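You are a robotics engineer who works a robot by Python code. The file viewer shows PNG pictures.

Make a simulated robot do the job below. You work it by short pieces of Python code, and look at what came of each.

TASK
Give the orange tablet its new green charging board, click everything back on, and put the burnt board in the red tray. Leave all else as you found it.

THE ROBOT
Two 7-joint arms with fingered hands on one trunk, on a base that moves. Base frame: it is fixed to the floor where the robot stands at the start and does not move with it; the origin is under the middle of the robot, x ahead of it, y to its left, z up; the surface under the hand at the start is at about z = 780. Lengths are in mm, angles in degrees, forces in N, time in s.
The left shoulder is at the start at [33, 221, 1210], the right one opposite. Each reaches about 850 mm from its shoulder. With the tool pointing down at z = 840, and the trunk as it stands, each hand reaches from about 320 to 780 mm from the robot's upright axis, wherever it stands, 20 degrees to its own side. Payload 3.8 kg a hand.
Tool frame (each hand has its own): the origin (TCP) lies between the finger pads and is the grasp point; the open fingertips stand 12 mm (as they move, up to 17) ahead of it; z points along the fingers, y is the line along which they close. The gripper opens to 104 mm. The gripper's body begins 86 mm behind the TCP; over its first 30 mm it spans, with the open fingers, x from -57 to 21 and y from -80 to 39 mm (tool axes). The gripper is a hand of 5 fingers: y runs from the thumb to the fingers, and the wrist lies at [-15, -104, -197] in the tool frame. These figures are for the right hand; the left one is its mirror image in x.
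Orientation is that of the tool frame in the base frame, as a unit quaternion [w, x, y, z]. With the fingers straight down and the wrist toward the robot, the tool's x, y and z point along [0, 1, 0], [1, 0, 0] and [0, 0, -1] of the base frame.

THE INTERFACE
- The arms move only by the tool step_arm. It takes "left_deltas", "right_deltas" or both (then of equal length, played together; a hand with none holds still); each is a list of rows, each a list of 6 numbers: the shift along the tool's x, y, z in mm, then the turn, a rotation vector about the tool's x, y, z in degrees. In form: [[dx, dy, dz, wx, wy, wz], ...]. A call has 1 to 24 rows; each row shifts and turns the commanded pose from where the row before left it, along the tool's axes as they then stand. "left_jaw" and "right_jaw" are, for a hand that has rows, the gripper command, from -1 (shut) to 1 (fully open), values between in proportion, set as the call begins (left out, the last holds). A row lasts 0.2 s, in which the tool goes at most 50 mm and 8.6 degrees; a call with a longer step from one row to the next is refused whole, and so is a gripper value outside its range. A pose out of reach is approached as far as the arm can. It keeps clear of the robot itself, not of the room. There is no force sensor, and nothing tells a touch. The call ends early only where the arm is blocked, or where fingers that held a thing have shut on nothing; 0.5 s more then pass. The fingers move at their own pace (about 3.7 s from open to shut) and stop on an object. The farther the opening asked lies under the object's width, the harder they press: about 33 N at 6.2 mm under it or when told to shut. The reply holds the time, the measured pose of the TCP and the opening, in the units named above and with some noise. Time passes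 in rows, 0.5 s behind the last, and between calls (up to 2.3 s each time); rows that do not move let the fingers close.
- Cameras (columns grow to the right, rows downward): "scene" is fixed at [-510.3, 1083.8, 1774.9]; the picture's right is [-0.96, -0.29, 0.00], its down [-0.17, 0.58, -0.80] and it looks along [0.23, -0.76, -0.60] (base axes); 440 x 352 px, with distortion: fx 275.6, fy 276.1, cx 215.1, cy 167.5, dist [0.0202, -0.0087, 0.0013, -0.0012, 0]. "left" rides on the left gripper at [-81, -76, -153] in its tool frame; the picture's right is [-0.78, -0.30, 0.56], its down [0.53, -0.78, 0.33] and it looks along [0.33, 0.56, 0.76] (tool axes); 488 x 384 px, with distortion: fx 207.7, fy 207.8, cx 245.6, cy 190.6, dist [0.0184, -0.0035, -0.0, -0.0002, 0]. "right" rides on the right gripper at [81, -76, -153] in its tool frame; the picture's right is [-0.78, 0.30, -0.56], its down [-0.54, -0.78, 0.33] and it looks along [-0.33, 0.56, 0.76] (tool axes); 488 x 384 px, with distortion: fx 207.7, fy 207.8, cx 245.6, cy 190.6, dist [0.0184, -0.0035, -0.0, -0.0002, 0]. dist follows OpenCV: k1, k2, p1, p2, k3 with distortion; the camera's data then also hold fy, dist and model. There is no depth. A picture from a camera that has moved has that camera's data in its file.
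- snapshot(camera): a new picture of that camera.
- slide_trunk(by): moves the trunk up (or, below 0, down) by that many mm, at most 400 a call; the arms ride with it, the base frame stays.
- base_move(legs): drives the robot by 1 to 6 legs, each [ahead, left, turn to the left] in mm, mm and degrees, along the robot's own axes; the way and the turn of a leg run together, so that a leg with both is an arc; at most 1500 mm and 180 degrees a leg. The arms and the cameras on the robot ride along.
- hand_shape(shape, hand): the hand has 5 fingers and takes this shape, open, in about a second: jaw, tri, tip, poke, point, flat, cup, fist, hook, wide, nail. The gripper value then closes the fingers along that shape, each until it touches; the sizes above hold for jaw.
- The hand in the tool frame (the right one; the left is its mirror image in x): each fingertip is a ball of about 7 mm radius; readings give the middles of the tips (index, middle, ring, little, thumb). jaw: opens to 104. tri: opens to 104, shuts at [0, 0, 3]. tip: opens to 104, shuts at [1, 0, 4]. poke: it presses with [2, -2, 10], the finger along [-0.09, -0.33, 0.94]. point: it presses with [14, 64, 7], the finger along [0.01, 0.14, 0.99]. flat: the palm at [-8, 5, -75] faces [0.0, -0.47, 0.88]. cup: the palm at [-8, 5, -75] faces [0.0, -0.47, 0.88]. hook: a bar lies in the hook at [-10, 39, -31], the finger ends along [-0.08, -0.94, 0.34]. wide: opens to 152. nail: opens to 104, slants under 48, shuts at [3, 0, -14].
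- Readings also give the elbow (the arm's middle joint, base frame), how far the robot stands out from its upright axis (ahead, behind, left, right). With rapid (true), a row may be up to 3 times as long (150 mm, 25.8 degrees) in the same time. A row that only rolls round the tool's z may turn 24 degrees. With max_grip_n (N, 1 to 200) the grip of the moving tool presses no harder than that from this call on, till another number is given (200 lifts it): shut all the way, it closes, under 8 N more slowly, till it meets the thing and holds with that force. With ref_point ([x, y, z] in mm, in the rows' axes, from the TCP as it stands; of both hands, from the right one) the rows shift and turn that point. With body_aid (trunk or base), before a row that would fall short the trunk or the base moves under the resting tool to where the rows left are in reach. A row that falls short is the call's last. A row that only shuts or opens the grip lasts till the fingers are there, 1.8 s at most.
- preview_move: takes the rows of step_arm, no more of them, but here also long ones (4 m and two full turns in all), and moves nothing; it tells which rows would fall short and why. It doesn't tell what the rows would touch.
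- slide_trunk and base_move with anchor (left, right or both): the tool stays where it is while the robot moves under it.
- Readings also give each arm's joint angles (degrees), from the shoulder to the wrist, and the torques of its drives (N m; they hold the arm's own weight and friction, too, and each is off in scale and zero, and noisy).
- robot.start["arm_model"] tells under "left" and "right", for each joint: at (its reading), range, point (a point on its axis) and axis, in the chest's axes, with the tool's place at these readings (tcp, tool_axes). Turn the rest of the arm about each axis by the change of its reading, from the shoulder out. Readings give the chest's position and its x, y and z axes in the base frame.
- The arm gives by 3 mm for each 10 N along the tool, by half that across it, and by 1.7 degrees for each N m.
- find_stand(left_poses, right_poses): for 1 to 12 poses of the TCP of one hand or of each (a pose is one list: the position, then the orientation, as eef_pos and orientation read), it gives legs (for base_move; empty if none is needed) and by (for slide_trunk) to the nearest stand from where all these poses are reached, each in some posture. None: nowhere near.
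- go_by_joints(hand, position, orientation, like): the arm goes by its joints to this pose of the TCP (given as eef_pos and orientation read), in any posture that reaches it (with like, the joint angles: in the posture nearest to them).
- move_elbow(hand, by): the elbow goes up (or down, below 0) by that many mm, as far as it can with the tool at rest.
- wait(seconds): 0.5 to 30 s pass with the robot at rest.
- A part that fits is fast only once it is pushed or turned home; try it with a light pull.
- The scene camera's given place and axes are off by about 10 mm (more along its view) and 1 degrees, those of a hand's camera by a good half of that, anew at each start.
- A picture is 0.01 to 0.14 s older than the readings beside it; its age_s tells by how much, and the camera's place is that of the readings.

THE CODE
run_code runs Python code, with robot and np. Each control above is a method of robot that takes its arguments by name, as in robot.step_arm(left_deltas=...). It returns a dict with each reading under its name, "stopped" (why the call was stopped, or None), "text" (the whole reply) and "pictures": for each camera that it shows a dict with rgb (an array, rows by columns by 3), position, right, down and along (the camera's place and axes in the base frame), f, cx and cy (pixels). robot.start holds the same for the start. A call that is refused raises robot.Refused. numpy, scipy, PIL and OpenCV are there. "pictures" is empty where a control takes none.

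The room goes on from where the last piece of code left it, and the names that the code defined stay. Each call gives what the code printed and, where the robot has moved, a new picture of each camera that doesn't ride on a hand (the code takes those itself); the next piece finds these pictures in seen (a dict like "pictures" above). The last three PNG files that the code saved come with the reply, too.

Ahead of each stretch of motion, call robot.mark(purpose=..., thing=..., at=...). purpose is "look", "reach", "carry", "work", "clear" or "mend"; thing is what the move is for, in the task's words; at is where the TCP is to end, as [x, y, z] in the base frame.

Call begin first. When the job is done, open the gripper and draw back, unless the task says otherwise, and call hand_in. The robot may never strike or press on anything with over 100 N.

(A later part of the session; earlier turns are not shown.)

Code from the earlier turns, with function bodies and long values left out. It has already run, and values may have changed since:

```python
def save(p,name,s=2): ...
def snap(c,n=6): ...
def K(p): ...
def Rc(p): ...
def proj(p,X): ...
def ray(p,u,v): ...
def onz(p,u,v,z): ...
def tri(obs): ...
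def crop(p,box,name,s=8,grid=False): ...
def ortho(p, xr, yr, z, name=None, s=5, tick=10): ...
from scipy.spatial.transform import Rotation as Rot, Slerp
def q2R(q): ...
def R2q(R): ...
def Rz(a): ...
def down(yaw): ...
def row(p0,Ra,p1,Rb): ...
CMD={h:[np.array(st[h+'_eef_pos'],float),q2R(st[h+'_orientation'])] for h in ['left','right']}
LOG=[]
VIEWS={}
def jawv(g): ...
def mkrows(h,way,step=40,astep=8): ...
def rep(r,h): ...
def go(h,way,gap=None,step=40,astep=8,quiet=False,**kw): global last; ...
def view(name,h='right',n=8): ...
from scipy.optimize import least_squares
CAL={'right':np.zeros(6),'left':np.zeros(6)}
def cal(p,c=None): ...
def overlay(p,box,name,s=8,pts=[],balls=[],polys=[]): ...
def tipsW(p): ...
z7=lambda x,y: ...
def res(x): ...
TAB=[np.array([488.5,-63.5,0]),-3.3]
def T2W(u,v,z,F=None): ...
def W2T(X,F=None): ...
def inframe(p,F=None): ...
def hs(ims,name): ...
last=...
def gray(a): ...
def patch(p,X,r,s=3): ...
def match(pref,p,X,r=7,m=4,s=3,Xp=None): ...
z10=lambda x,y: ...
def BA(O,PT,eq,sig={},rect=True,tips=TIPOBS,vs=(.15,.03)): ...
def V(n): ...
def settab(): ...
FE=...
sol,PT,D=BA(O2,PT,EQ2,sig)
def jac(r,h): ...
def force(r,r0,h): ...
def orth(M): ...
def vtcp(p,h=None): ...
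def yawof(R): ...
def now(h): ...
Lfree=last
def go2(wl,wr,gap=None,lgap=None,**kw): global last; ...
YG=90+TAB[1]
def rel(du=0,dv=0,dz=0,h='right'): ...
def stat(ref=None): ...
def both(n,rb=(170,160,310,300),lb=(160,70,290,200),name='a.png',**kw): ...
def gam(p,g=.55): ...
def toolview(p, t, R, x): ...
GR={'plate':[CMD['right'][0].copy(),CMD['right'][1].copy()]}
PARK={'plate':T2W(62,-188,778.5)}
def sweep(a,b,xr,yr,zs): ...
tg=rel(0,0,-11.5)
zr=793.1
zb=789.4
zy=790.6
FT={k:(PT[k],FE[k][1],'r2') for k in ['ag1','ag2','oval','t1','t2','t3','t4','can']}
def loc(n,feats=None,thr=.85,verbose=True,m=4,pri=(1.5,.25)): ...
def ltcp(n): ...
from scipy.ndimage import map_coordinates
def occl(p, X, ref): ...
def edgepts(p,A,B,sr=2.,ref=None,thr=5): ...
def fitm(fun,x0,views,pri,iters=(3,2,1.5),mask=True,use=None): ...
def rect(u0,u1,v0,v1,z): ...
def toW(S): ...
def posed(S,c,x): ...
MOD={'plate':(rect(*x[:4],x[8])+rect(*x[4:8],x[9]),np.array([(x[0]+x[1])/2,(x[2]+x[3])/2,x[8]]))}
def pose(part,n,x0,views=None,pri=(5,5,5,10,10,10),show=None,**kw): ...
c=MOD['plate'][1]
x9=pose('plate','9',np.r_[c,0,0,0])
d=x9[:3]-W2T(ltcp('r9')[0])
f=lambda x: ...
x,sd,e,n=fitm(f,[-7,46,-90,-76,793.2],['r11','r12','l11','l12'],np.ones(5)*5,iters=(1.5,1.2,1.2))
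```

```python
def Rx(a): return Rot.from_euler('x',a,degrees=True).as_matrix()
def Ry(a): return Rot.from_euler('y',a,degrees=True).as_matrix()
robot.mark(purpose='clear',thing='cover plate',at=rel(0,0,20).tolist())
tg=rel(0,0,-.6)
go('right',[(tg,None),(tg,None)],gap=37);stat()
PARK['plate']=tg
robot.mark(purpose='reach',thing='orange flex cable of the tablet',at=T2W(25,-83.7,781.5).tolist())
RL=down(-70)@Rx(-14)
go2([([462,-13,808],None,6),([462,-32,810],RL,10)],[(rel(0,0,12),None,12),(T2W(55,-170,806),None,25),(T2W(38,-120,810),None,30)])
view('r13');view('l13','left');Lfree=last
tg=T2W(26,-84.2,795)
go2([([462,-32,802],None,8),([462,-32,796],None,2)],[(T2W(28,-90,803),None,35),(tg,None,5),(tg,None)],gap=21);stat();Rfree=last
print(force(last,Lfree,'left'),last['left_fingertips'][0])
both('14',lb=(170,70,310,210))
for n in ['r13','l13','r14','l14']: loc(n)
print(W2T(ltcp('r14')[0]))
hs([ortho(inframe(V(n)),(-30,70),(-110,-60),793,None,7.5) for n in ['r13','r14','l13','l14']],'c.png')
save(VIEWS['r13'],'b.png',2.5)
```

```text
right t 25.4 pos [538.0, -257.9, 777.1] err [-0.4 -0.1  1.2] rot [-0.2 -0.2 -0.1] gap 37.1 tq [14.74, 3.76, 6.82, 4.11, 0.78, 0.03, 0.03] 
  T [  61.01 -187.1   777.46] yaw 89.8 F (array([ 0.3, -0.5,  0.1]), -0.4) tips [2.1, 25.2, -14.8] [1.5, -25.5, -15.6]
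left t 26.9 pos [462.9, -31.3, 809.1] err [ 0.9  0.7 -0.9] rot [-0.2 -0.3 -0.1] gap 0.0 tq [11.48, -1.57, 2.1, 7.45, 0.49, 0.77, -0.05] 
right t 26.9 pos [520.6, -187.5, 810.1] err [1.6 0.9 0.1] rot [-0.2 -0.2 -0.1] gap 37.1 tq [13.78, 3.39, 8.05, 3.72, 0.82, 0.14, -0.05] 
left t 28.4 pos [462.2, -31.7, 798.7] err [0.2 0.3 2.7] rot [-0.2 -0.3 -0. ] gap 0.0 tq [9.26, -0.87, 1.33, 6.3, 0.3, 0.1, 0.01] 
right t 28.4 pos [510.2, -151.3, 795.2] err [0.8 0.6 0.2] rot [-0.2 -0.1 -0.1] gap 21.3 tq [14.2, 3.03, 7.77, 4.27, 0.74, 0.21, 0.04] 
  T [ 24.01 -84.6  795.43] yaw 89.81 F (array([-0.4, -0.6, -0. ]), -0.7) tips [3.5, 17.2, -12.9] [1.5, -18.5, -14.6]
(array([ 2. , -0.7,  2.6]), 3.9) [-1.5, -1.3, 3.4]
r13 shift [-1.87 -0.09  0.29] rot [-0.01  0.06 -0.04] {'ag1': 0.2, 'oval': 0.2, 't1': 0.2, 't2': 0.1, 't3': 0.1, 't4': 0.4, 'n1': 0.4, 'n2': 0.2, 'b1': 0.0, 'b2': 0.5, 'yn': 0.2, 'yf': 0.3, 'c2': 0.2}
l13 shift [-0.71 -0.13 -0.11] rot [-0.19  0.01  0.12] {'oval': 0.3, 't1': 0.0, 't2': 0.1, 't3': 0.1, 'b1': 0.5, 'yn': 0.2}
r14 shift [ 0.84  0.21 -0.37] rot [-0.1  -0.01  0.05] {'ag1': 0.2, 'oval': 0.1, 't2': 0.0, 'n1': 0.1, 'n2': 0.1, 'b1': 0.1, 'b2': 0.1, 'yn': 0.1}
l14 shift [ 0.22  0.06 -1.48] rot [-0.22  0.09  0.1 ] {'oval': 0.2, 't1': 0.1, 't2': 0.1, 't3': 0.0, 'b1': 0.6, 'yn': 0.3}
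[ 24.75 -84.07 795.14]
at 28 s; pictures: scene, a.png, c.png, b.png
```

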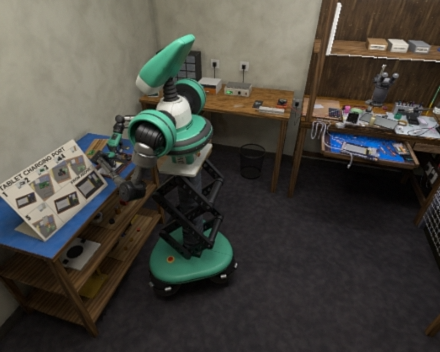

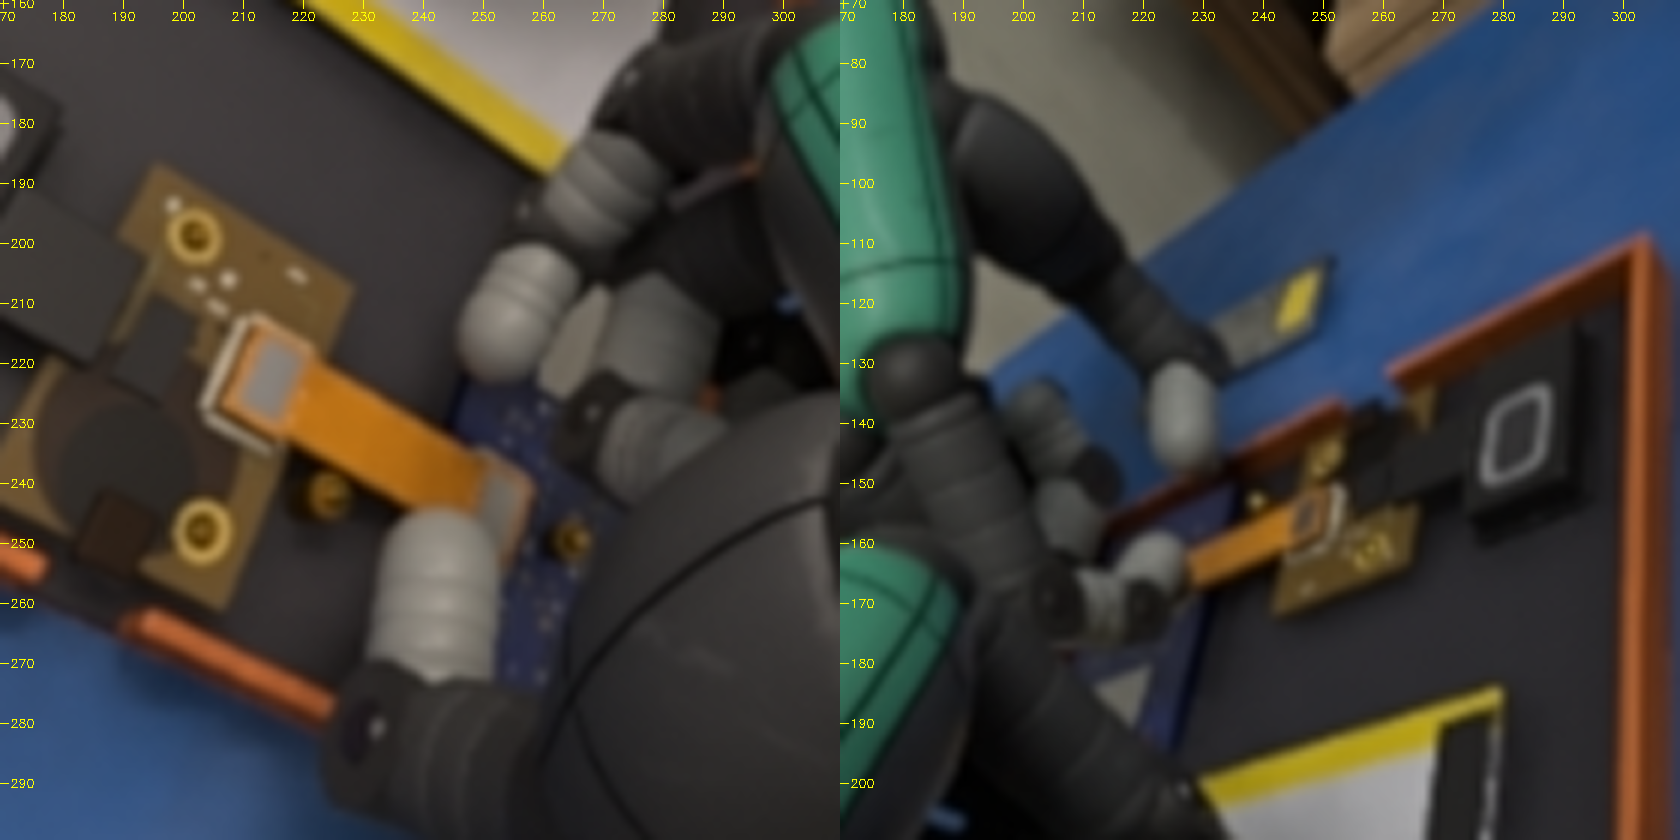

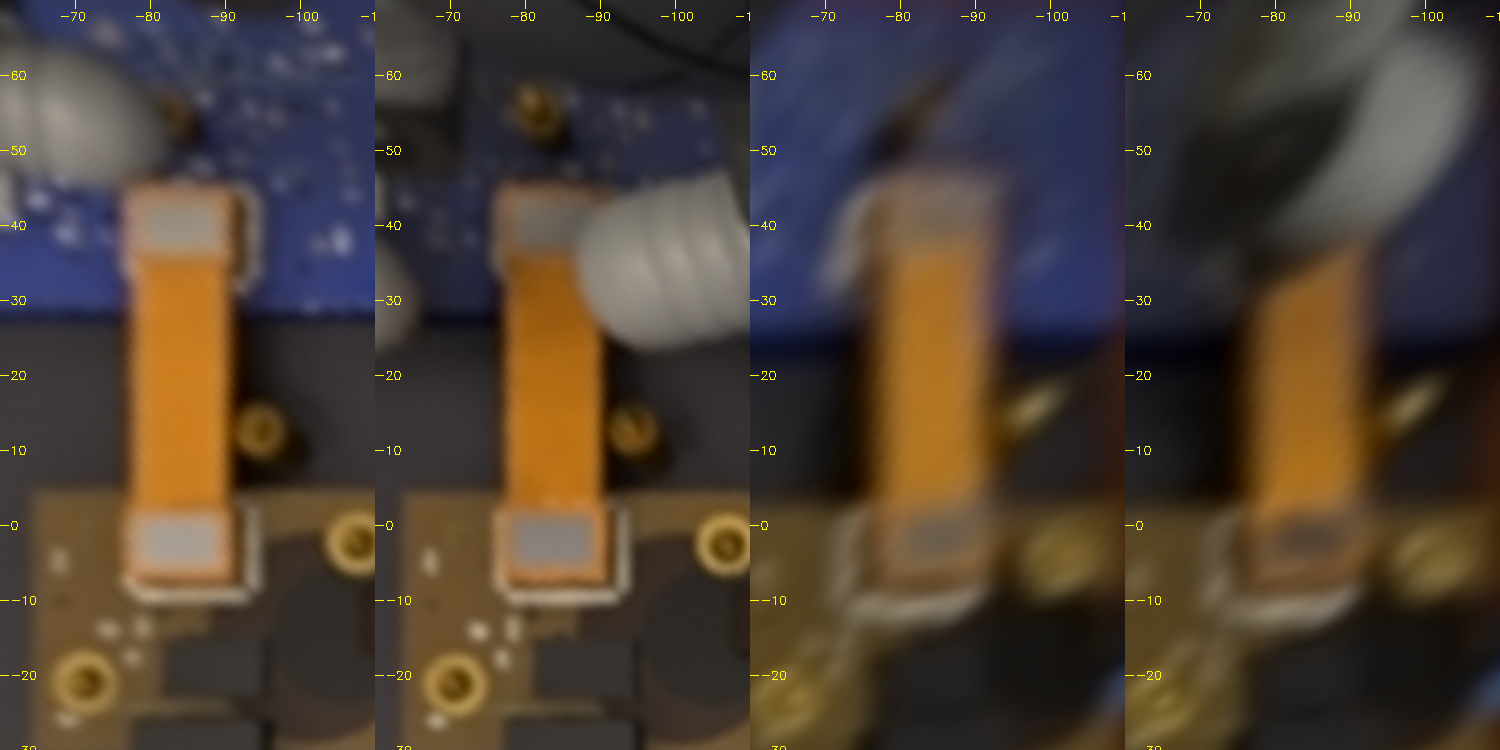

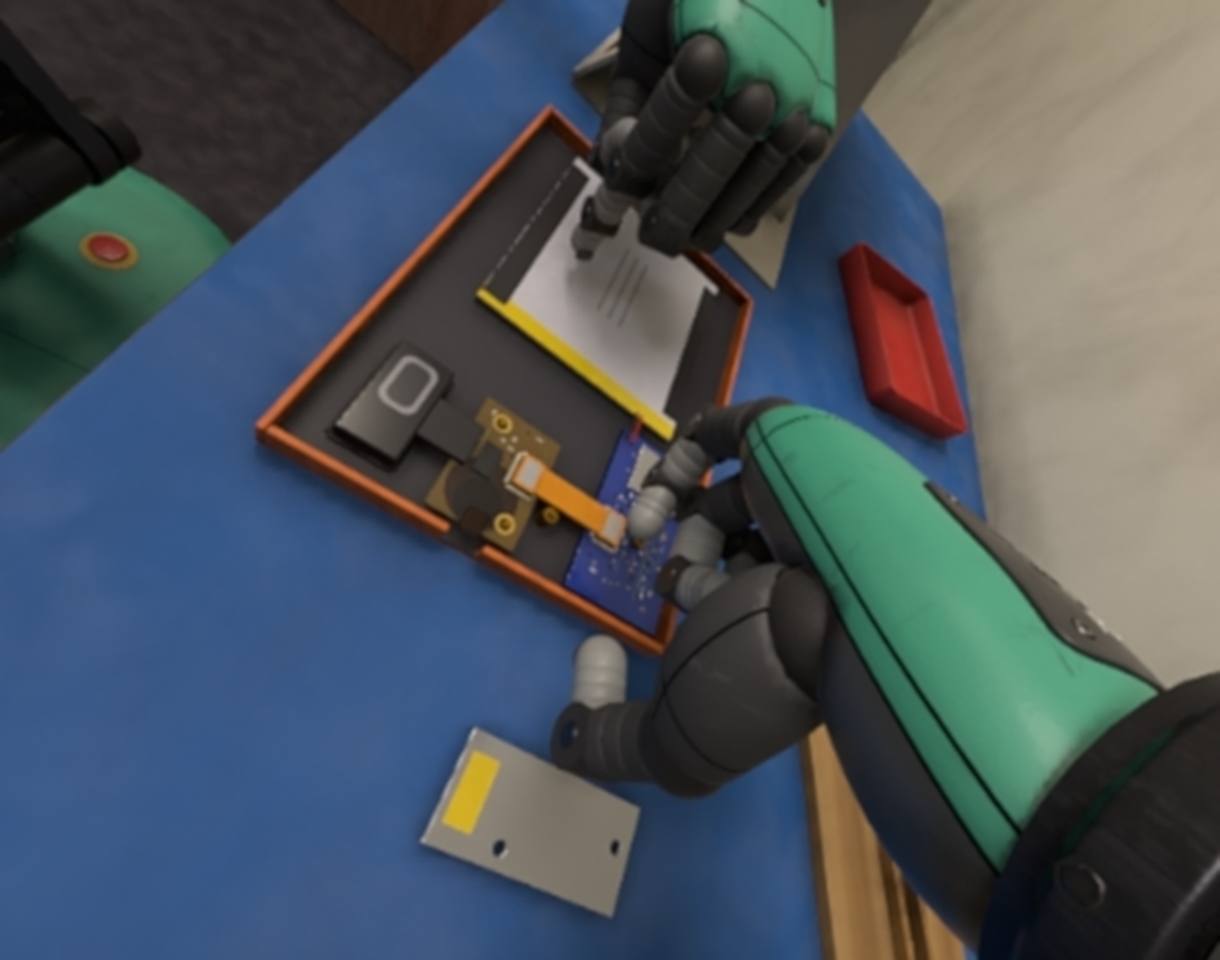

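```python
def flexS(x):
    u0,u1,vc,wh,ws,z,lh,ma,mw=x
    S=[(np.array([u0+lh,vc+s*ws/2,z]),np.array([u1-lh,vc+s*ws/2,z])) for s in (-1,1)]
    for a,b in [(u0,u0+lh),(u1,u1-lh)]:
        S+=[(np.array([a,vc+s*wh/2,z]),np.array([b,vc+s*wh/2,z])) for s in (-1,1)]+[(np.array([a,vc-wh/2,z]),np.array([a,vc+wh/2,z]))]
        m=(a+b)/2;S+=rect(m-ma/2,m+ma/2,vc-mw/2,vc+mw/2,z+.1)
    return S
x,sd,e,n=fitm(lambda x:toW(flexS(x)),[-7.3,45.6,-83.8,14.5,12.7,793,10.5,7.5,10.3],['r11','r12','r13','r14','l11','l12'],np.ones(9)*3,iters=(1,.9,.9));print('flex',x,sd,e,n)
MOD['flex']=(flexS(x),np.array([(x[0]+x[1])/2,x[2],x[5]]))
tg=rel(-.2,.5,-14)
go2([([462,-32,794],None,1)],[(tg,None,4),(tg,None)]);stat();both('15',lb=(170,70,310,210),name='a.png');loc('r15');print(W2T(ltcp('r15')[0]))
if force(last,Rfree,'right')[1]<2.5:
    Rfree=last
    go('right',[(tg,None)]*2,gap=0,max_grip_n=12);stat();both('16',lb=(170,70,310,210),name='b.png');loc('r16');loc('l16');print(W2T(ltcp('r16')[0]))
    pose('flex','16',np.r_[MOD['flex'][1],0,0,0],iters=(1,.9,.9))
print(force(last,Lfree,'left'),last['left_fingertips'][0])
```

```text
flex [ -8.47  45.85 -83.72  14.39  12.82 793.11  11.39   8.36  10.3 ] [0.06 0.09 0.03 0.1  0.07 0.04 0.18 0.13 0.18] 0.15 505
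left t 29.9 pos [463.3, -32.9, 799.3] err [ 1.3 -0.9  5.3] rot [-0.4 -0.3 -0.1] gap 0.0 tq [8.43, 0.12, 0.98, 4.39, -0.23, -0.09, -0.1] 
right t 29.9 pos [510.0, -152.0, 783.4] err [ 0.7 -0.7  2.4] rot [-0.2 -0.2 -0.1] gap 21.2 tq [13.59, 3.12, 7.2, 4.39, 0.65, 0.21, 0.03] 
  T [ 25.25 -84.58 782.37] yaw 89.76 F (array([-0. , -0.3,  1.3]), 1.0) tips [3.5, 17.2, -12.9] [1.5, -18.5, -14.6]
r15 shift [-0.45 -0.08 -0.57] rot [-0.21  0.11 -0.02] {'ag1': 0.2, 'oval': 0.1, 't2': 0.0, 't3': 0.1, 'n1': 0.0, 'n2': 0.2, 'b1': 0.1, 'b2': 0.1, 'yn': 0.2}
[ 24.2  -84.16 781.7 ]
right t 31.8 pos [509.1, -151.0, 783.1] err [-0.2  0.3  2.1] rot [-0.2 -0.2 -0.1] gap 8.7 tq [13.48, 2.84, 7.42, 3.8, 0.54, -0.33, 0.01] 
  T [ 24.95 -84.13 782.95] yaw 89.83 F (array([ 1.9,  1.6, -0.8]), 1.3) tips [4.2, 12.1, -13.4] [3.4, -11.1, -14.9]
r16 shift [ 0.31  0.33 -1.11] rot [-0.12  0.13  0.  ] {'ag1': 0.2, 'oval': 0.1, 't2': 0.0, 't3': 0.2, 'n1': 0.1, 'n2': 0.2, 'b1': 0.1, 'b2': 0.1, 'yn': 0.2}
l16 shift [-0.54  0.41 -1.44] rot [-0.13  0.08  0.08] {'oval': 0.2, 't1': 0.1, 't2': 0.1, 't3': 0.0, 'b1': 0.6, 'yn': 0.2}
[ 24.76 -83.56 781.67]
flex 16 pose [ 18.45 -83.71 793.32   0.22  -0.52  -0.54] sd [0.08 0.09 0.12 0.87 0.36 0.29] 0.21 128 | off home [-0.24  0.02  0.2 ] | in tool [  6.31  -0.18 -11.65]
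(array([ 0.6, -1.2,  5.4]), 6.6) [-1.3, 0.4, 3.4]
at 32 s; pictures: scene, a.png, b.png
```

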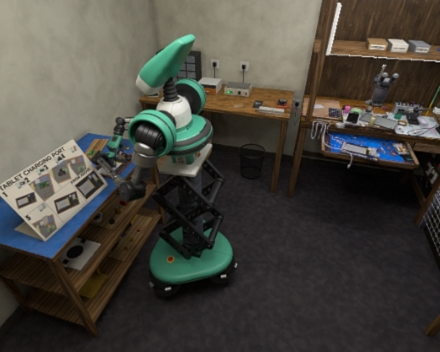

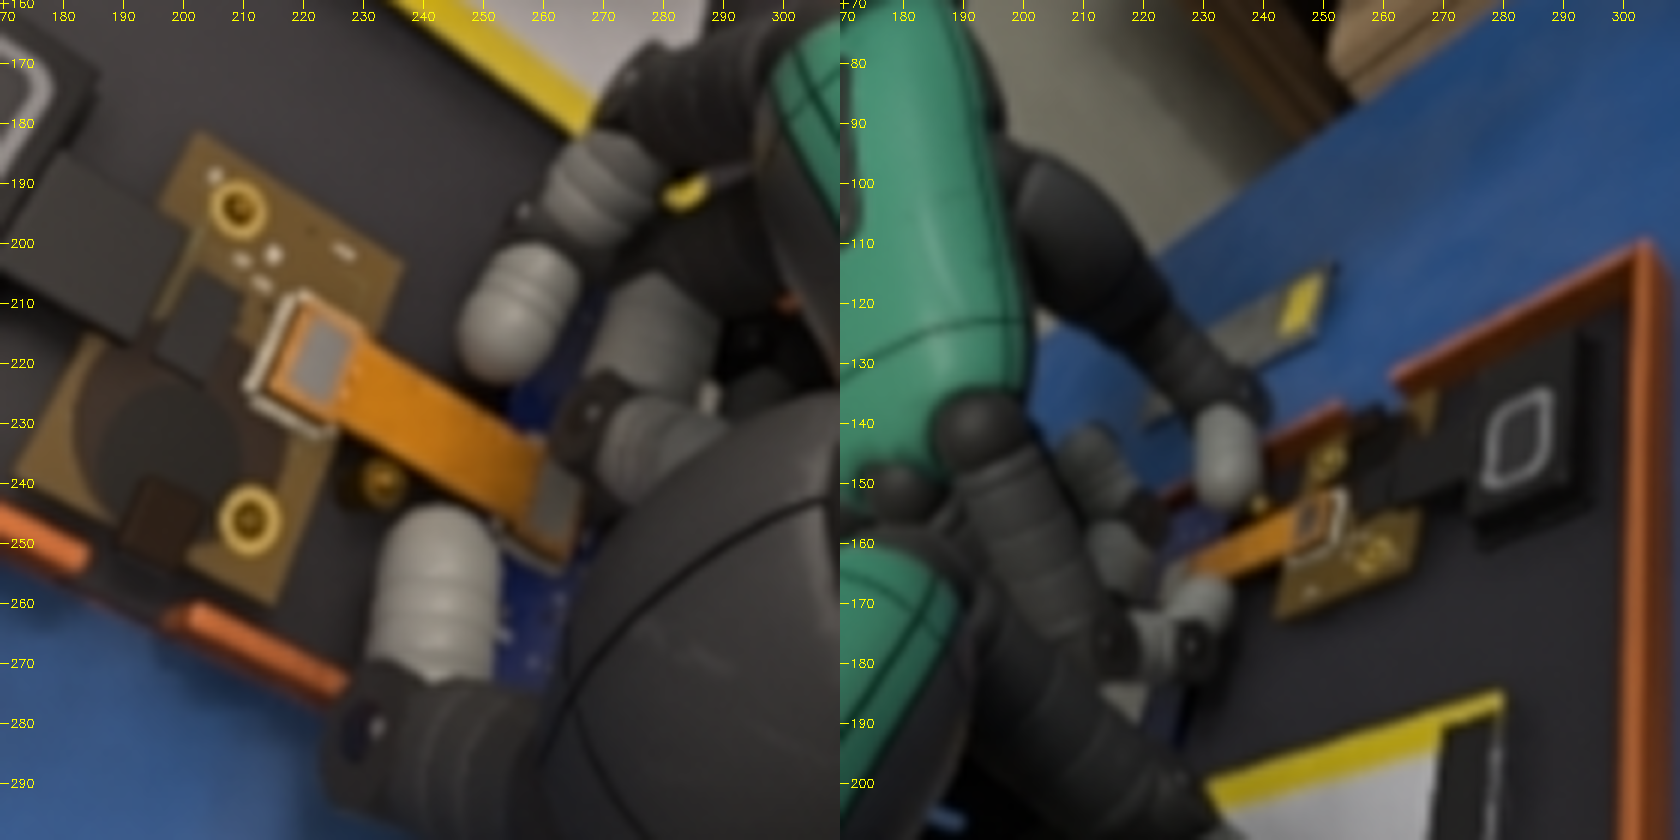

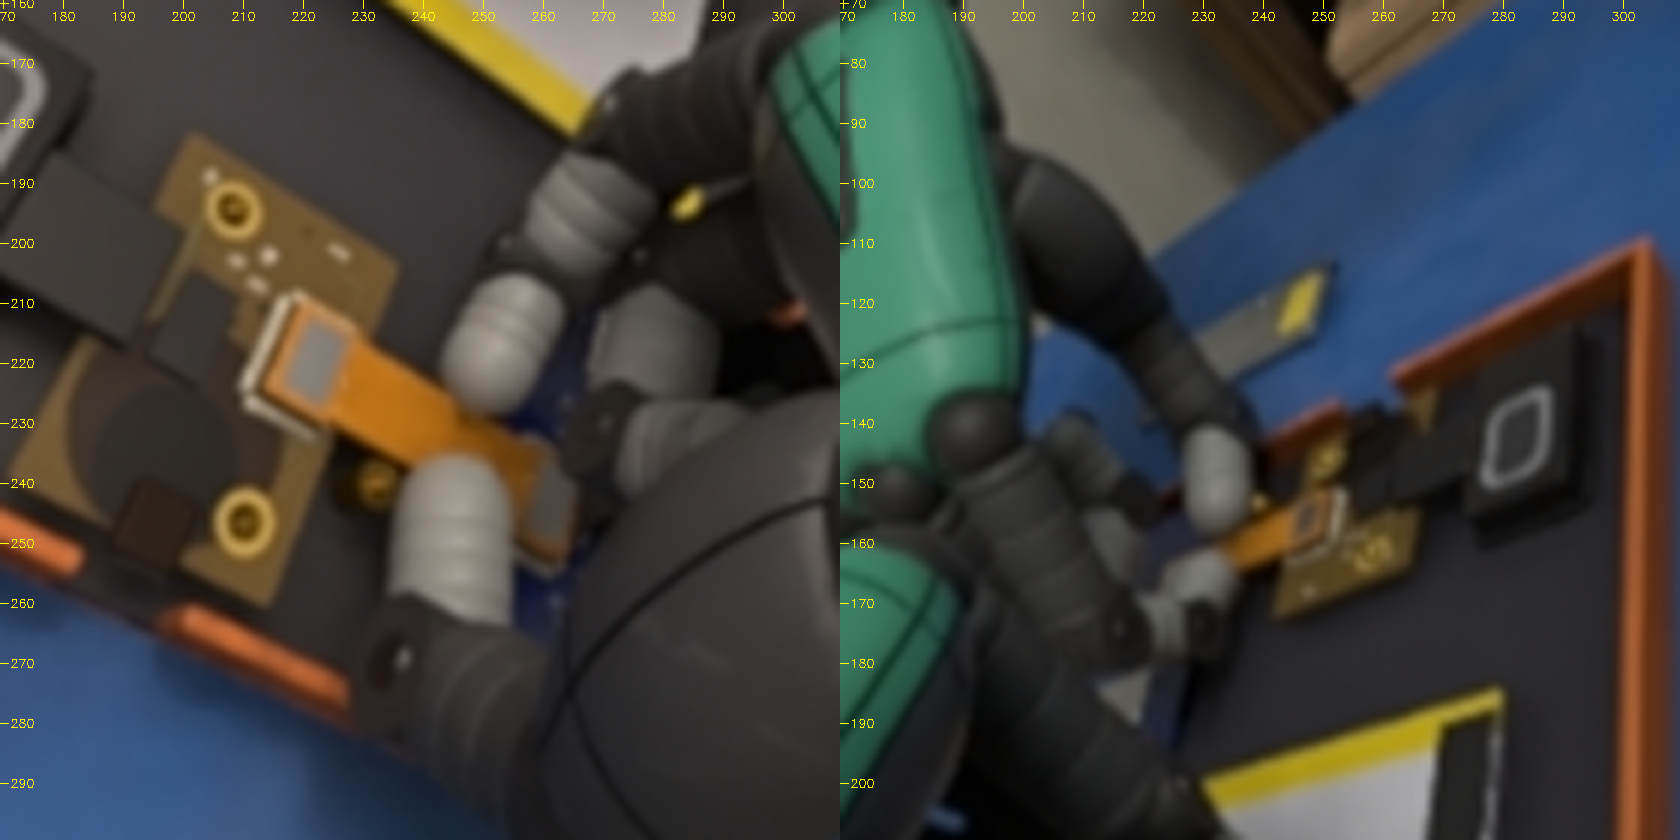

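```python
GR['flex']=[CMD['right'][0].copy(),CMD['right'][1].copy()]
robot.mark(purpose='work',thing='orange flex cable (unplug it)',at=rel(0,0,10).tolist())
tg=rel(0,0,10)
go('right',[(tg,None,1.7)]);stat();both('17',lb=(170,70,310,210),name='b.png');loc('r17');loc('l17')
t=W2T(ltcp('r17')[0]);print(t)
pose('flex','17',np.r_[t+[-6.3,0,11],0,0,0],iters=(2,1.2,.9),show='a.png')
```

```text
right t 33.5 pos [509.9, -149.4, 791.4] err [0.6 1.9 0.4] rot [-0.2 -0.2 -0.1] gap 7.8 tq [14.36, 2.39, 7.57, 4.06, 0.75, 0.2, 0.02] 
  T [ 25.61 -82.9  793.51] yaw 89.82 F (array([ 0. , -0.1, -0.8]), -0.9) tips [3.8, 10.7, -12.9] [3.4, -11.1, -14.9]
r17 shift [-0.22 -0.19 -2.18] rot [-0.14  0.19  0.02] {'ag1': 0.5, 'oval': 0.2, 't2': 0.1, 'n1': 0.2, 'n2': 0.2, 'b1': 0.4, 'b2': 0.2, 'yn': 0.3}
l17 shift [-0.98  1.03 -2.14] rot [-0.33  0.34  0.05] {'oval': 0.3, 't1': 0.1, 't2': 0.1, 't3': 0.2, 'b1': 0.7, 'yn': 0.3, 'c2': 1.0}
[ 24.7  -82.86 791.07]
flex 17 pose [ 18.49 -83.38 802.48  -5.75  -0.36  -4.03] sd [0.1  0.07 0.1  0.59 0.31 0.25] 0.13 115 | off home [-0.2   0.34  9.36] | in tool [  6.22  -0.57 -11.41]
at 34 s; pictures: scene, b.png, a.png
```

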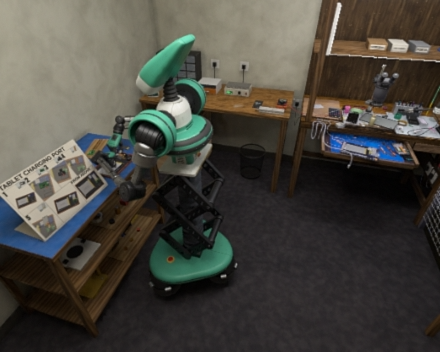

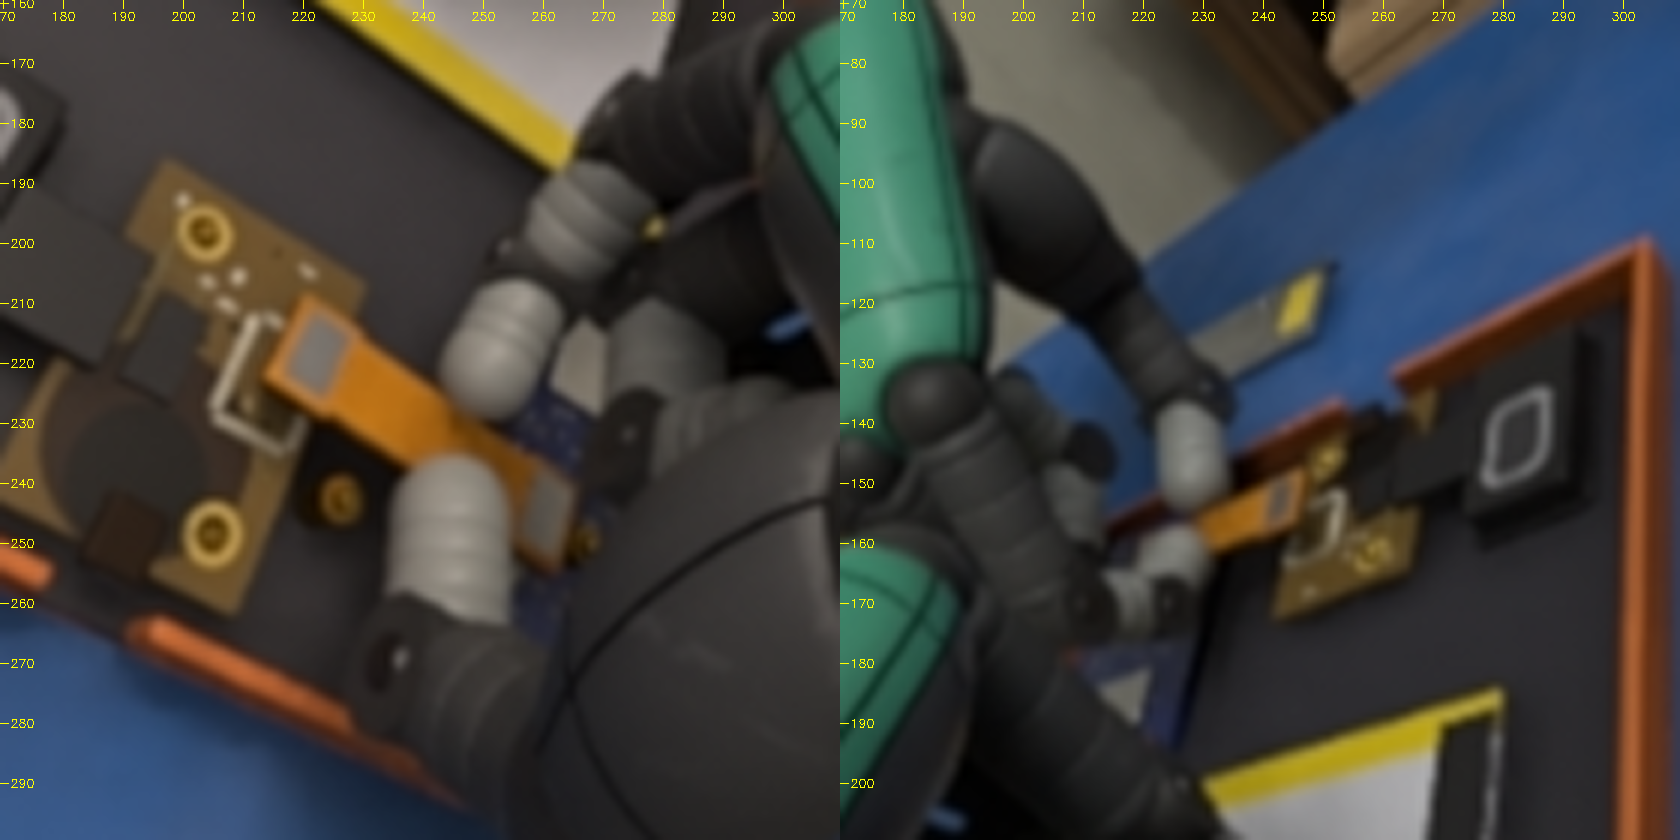

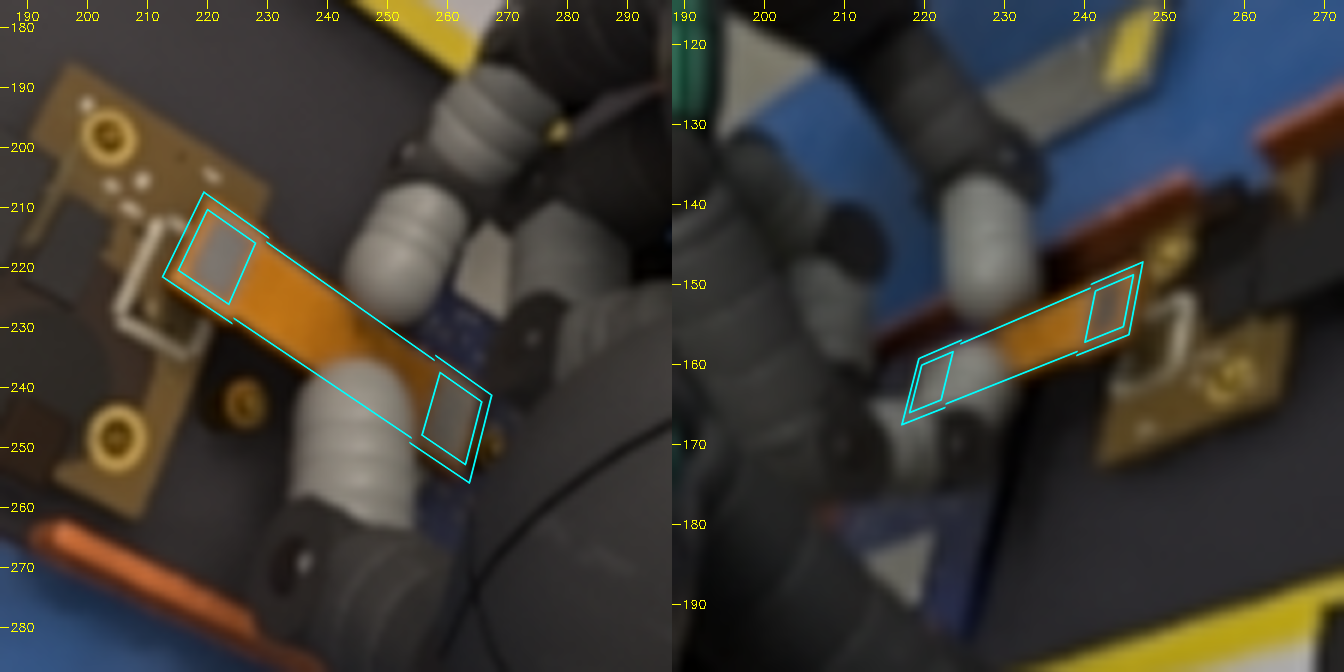

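```python
FT.pop('c2',None)
XP={'plate':pose('plate','13',[56.8,-188.2,785.3,0,0,-2.5],views=['r13','l13','l17'])}
PARK['flex']=T2W(-8,-172,776)
robot.mark(purpose='carry',thing='orange flex cable (lay it aside)',at=PARK['flex'].tolist())
tg=PARK['flex']+[0,0,7]
go('right',[(T2W(23,-90,800),None,12),(T2W(-4,-160,800),down(YG+3),27),(tg,None,11)]);stat();Rfree=last
view('r18');view('l18','left');loc('r18');loc('l18');t=W2T(ltcp('r18')[0]);print(t)
x=pose('flex','18',np.r_[t+[-6.2,-.5,11.4],-5,0,-1],iters=(2,1.2,.9),show='a.png')
hs([ortho(inframe(gam(V(n),.7)),(-90,70),(-130,-40),789.4,None,6.5) for n in ['r18','l18']],'c.png')
if abs(x[4])<20 and abs(x[3])<20:
    tg=PARK['flex'];go('right',[(tg,None,2.5),(tg,None)]);stat()
    view('r19');view('l19','left');loc('r19');loc('l19');t=W2T(ltcp('r19')[0]);print(t)
    x=pose('flex','19',np.r_[t+[-6.2,-.5,11.4],-5,0,-1],iters=(2,1.2,.9),show='b.png')
```

```text
plate 13 pose [  55.38 -188.95  786.16   -0.97    0.17   -2.76] sd [0.06 0.03 0.11 0.3  0.11 0.07] 0.19 326 | off home [  30.47 -105.14   -8.  ] | in tool [-19.56 -68.87  24.76]
right t 35.2 pos [471.4, -237.5, 784.4] err [ 1.8 -0.3  1.4] rot [-0.1 -0.1 -0.1] gap 7.8 tq [12.46, 5.45, 7.75, 4.29, 0.71, 0.14, 0.03] 
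  T [  -7.27 -170.96  784.35] yaw 92.9 F (array([ 0.5,  1. , -1.2]), -0.1) tips [3.8, 10.7, -12.9] [3.4, -11.1, -14.9]
r18 shift [-0.67 -1.55  0.03] rot [-0.15  0.08 -0.12] {'ag1': 0.1, 'oval': 0.2, 't1': 0.3, 't2': 0.2, 't3': 0.2, 't4': 0.1, 'n2': 0.1, 'b1': 0.2, 'yn': 0.2}
l18 shift [-0.67  0.52 -0.91] rot [-0.11  0.11  0.15] {'oval': 0.2, 't1': 0.1, 't2': 0.1, 't3': 0.0, 'b1': 0.8, 'yn': 0.3}
[  -8.45 -172.2   784.28]
flex 18 pose [ -13.74 -172.73  794.66   -5.02    0.8    -0.74] sd [0.09 0.08 0.13 0.65 0.39 0.29] 0.15 110 | off home [-32.43 -89.01   1.54] | in tool [  5.36  -0.22 -10.36]
right t 36.4 pos [469.3, -235.6, 778.6] err [-0.3  1.6  2.6] rot [-0.1 -0.1 -0.1] gap 7.8 tq [12.39, 5.18, 7.88, 4.05, 0.73, 0.14, 0.04] 
  T [  -9.84 -169.77  779.  ] yaw 92.83 F (array([ 0. , -0.1,  0.1]), -0.0) tips [3.8, 10.7, -12.9] [3.4, -11.1, -14.9]
r19 shift [ 0.03 -2.01 -0.99] rot [-0.12  0.06 -0.1 ] {'ag1': 0.1, 'oval': 0.2, 't1': 0.2, 't2': 0.1, 't3': 0.3, 't4': 0.4, 'n2': 0.2, 'b1': 0.2, 'yn': 0.2, 'yf': 0.6}
l19 shift [-0.39  0.4  -1.45] rot [-0.11  0.11  0.13] {'oval': 0.2, 't1': 0.1, 't2': 0.1, 't3': 0.0, 'b1': 0.8, 'yn': 0.3}
[ -10.21 -171.53  777.92]
flex 19 pose [ -15.36 -171.8   787.97   -5.88    0.93   -0.52] sd [0.09 0.09 0.13 0.66 0.39 0.29] 0.15 112 | off home [-34.05 -88.08  -5.15] | in tool [  5.19  -0.   -10.03]
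at 36 s; pictures: scene, a.png, c.png, b.png
```

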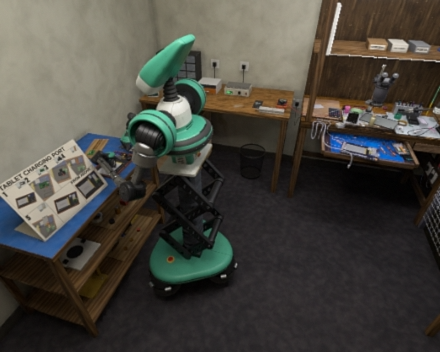

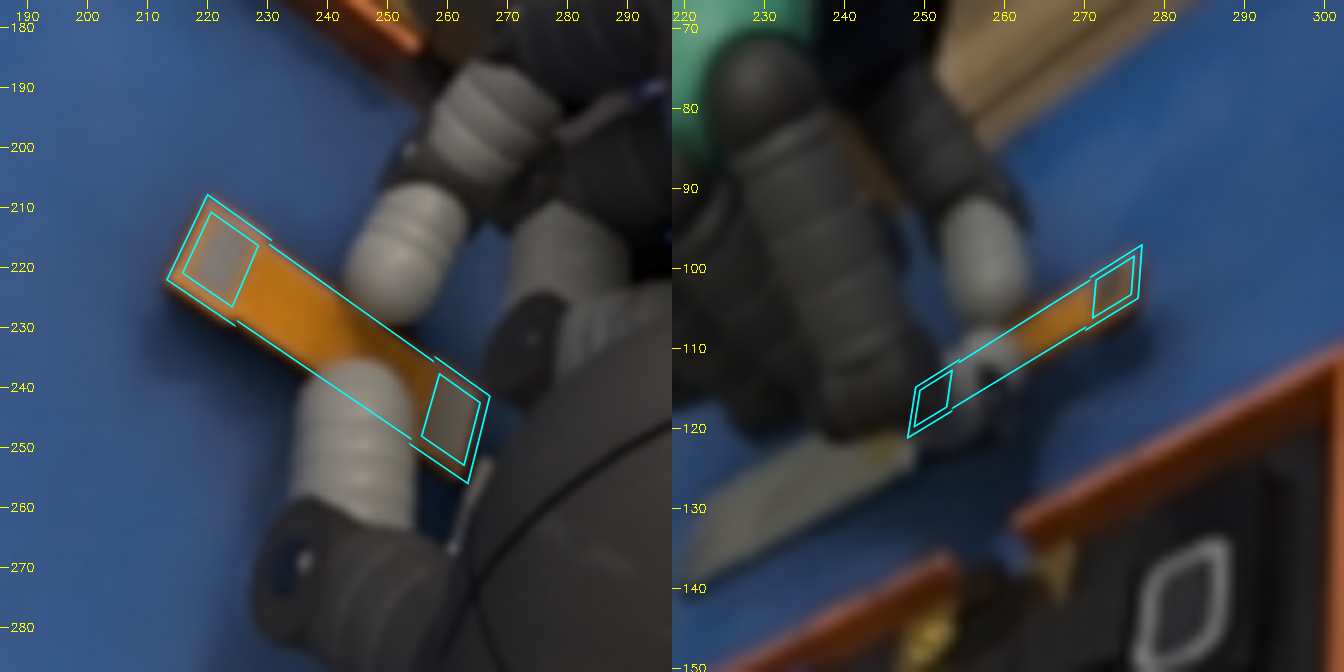

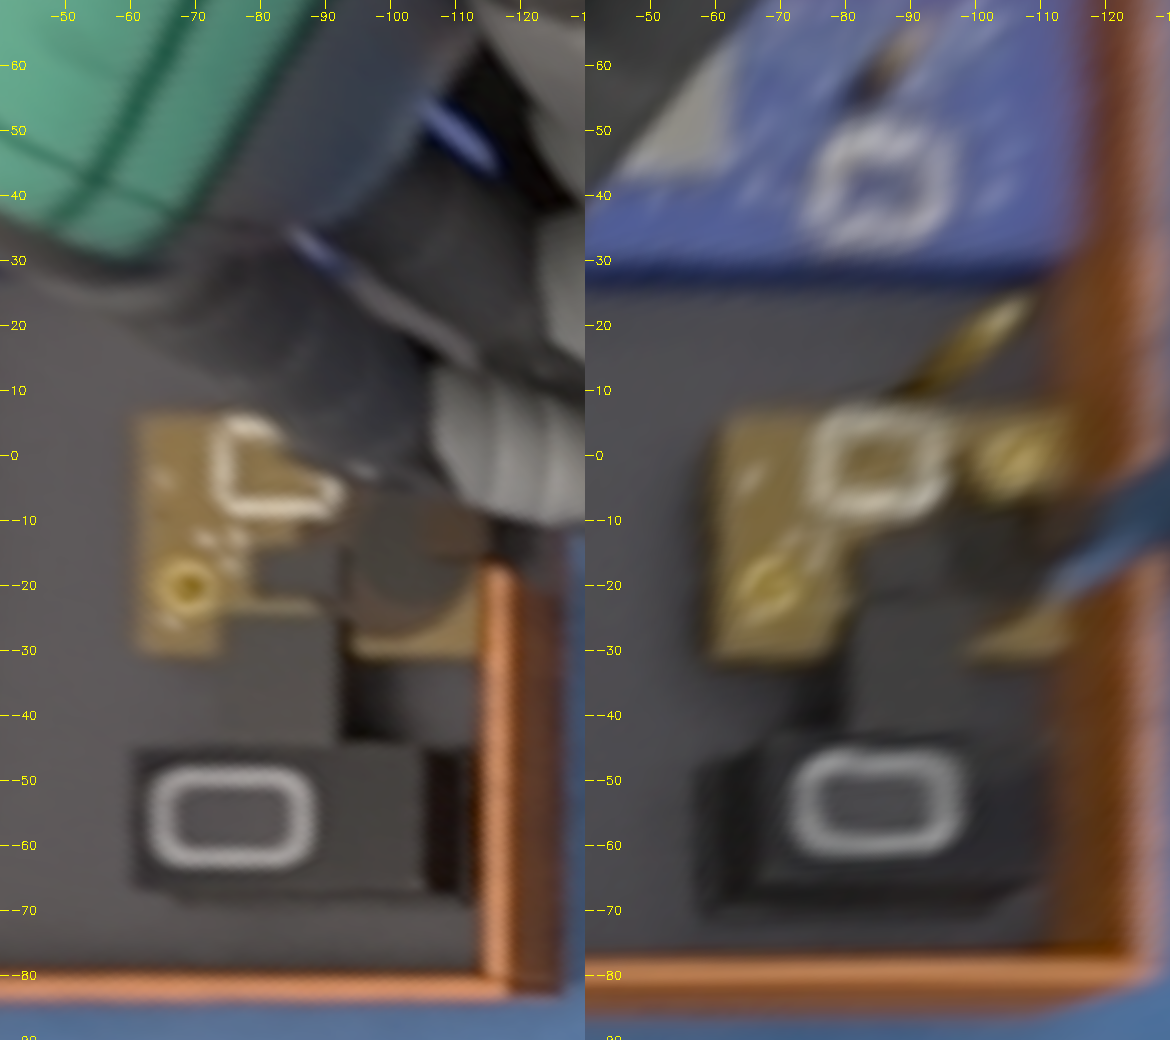

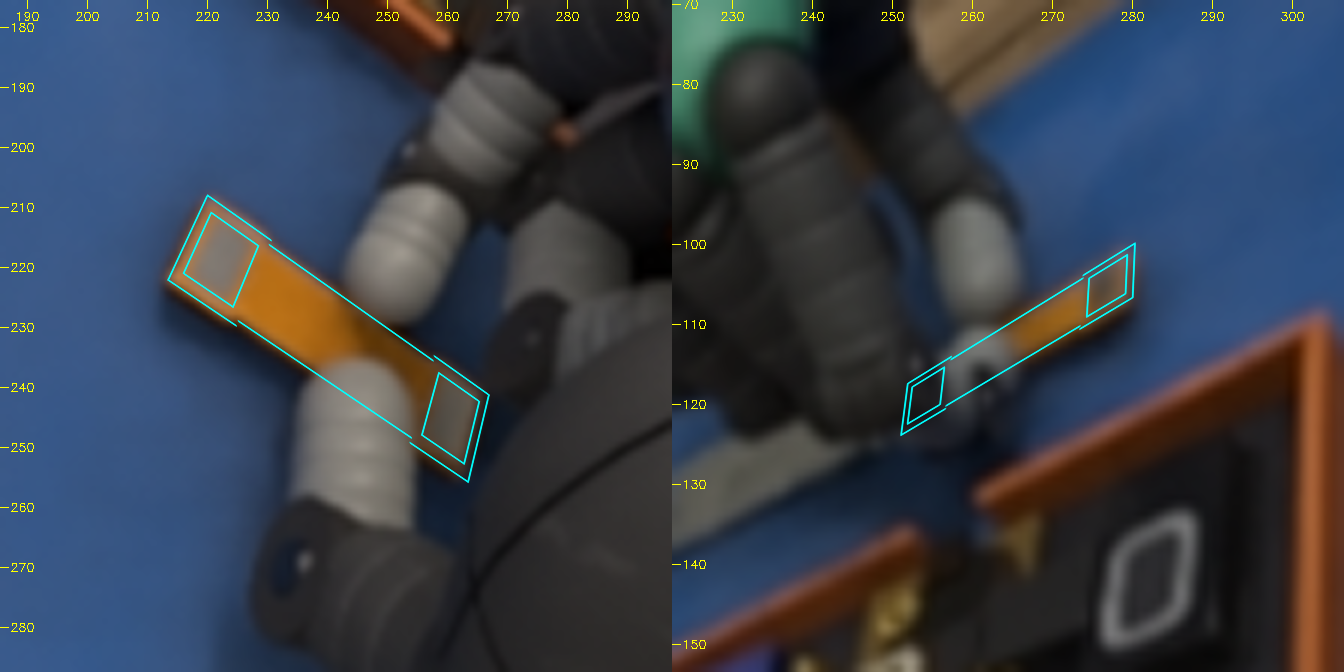

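```python
robot.mark(purpose='clear',thing='orange flex cable',at=rel(0,0,20).tolist())
tg=rel(0,0,-1);PARK['flex']=tg
go('right',[(tg,None)],quiet=True)
go('right',[(tg,None),(tg,None)],gap=20);stat()
RS=down(YG)@Rx(5);GS=T2W(-55.5,-111,797.3)-RS@np.array([1.5,-27.2,-15.4]);print(W2T(GS))
robot.mark(purpose='reach',thing='speaker of the tablet',at=GS.tolist())
go('right',[(rel(0,0,14),None,14),(T2W(-15,-160,803),None,30)],quiet=True)
tg=GS+Rz(TAB[1])@[1,-.3,10]
go('right',[(tg+[4,-6,6],RS,30),(tg,None),(tg,None)],gap=44);stat();Rfree=last
both('20',lb=(190,70,330,210));loc('r20');loc('l20');print(W2T(ltcp('r20')[0]))
hs([ortho(inframe(gam(V(n),.7)),(-90,10),(-130,-50),793,None,6.5) for n in ['r20','r13','l18']],'c.png');save(VIEWS['r20'],'b.png',2.5)
```

```text
right t 38.7 pos [469.9, -235.6, 776.0] err [0.3 1.6 1. ] rot [-0.1 -0.1 -0.1] gap 18.9 tq [12.51, 5.13, 7.9, 3.84, 0.77, 0.12, 0.01] 
  T [  -7.72 -170.34  777.78] yaw 92.89 F (array([ 0.1, -0.1, -0. ]), -0.2) tips [1.9, 17.1, -13.2] [3.1, -18.2, -15.1]
[-54.   -85.25 779.59]
right t 41.0 pos [430.8, -145.4, 791.3] err [0.3 2.5 1.7] rot [-0.  -0.   0.2] gap 43.4 tq [10.8, 3.18, 7.96, 4.46, 0.64, 0.39, 0.02] 
  T [-53.43 -84.35 792.53] yaw 90.16 F (array([-1. , -1.8,  2.5]), 0.2) tips [1.5, 28.9, -13.6] [0.8, -30.3, -14.8]
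r20 shift [-0.16  0.72 -1.46] rot [0.08 0.15 0.02] {'oval': 0.0, 't1': 0.0}
l20 shift [ 0.16 -0.93 -1.17] rot [-0.02  0.11  0.21] {'t1': 0.1, 't2': 0.1, 't3': 0.0, 'yn': 0.2}
[-53.83 -84.03 790.81]
at 41 s; pictures: scene, a.png, c.png, b.png
```

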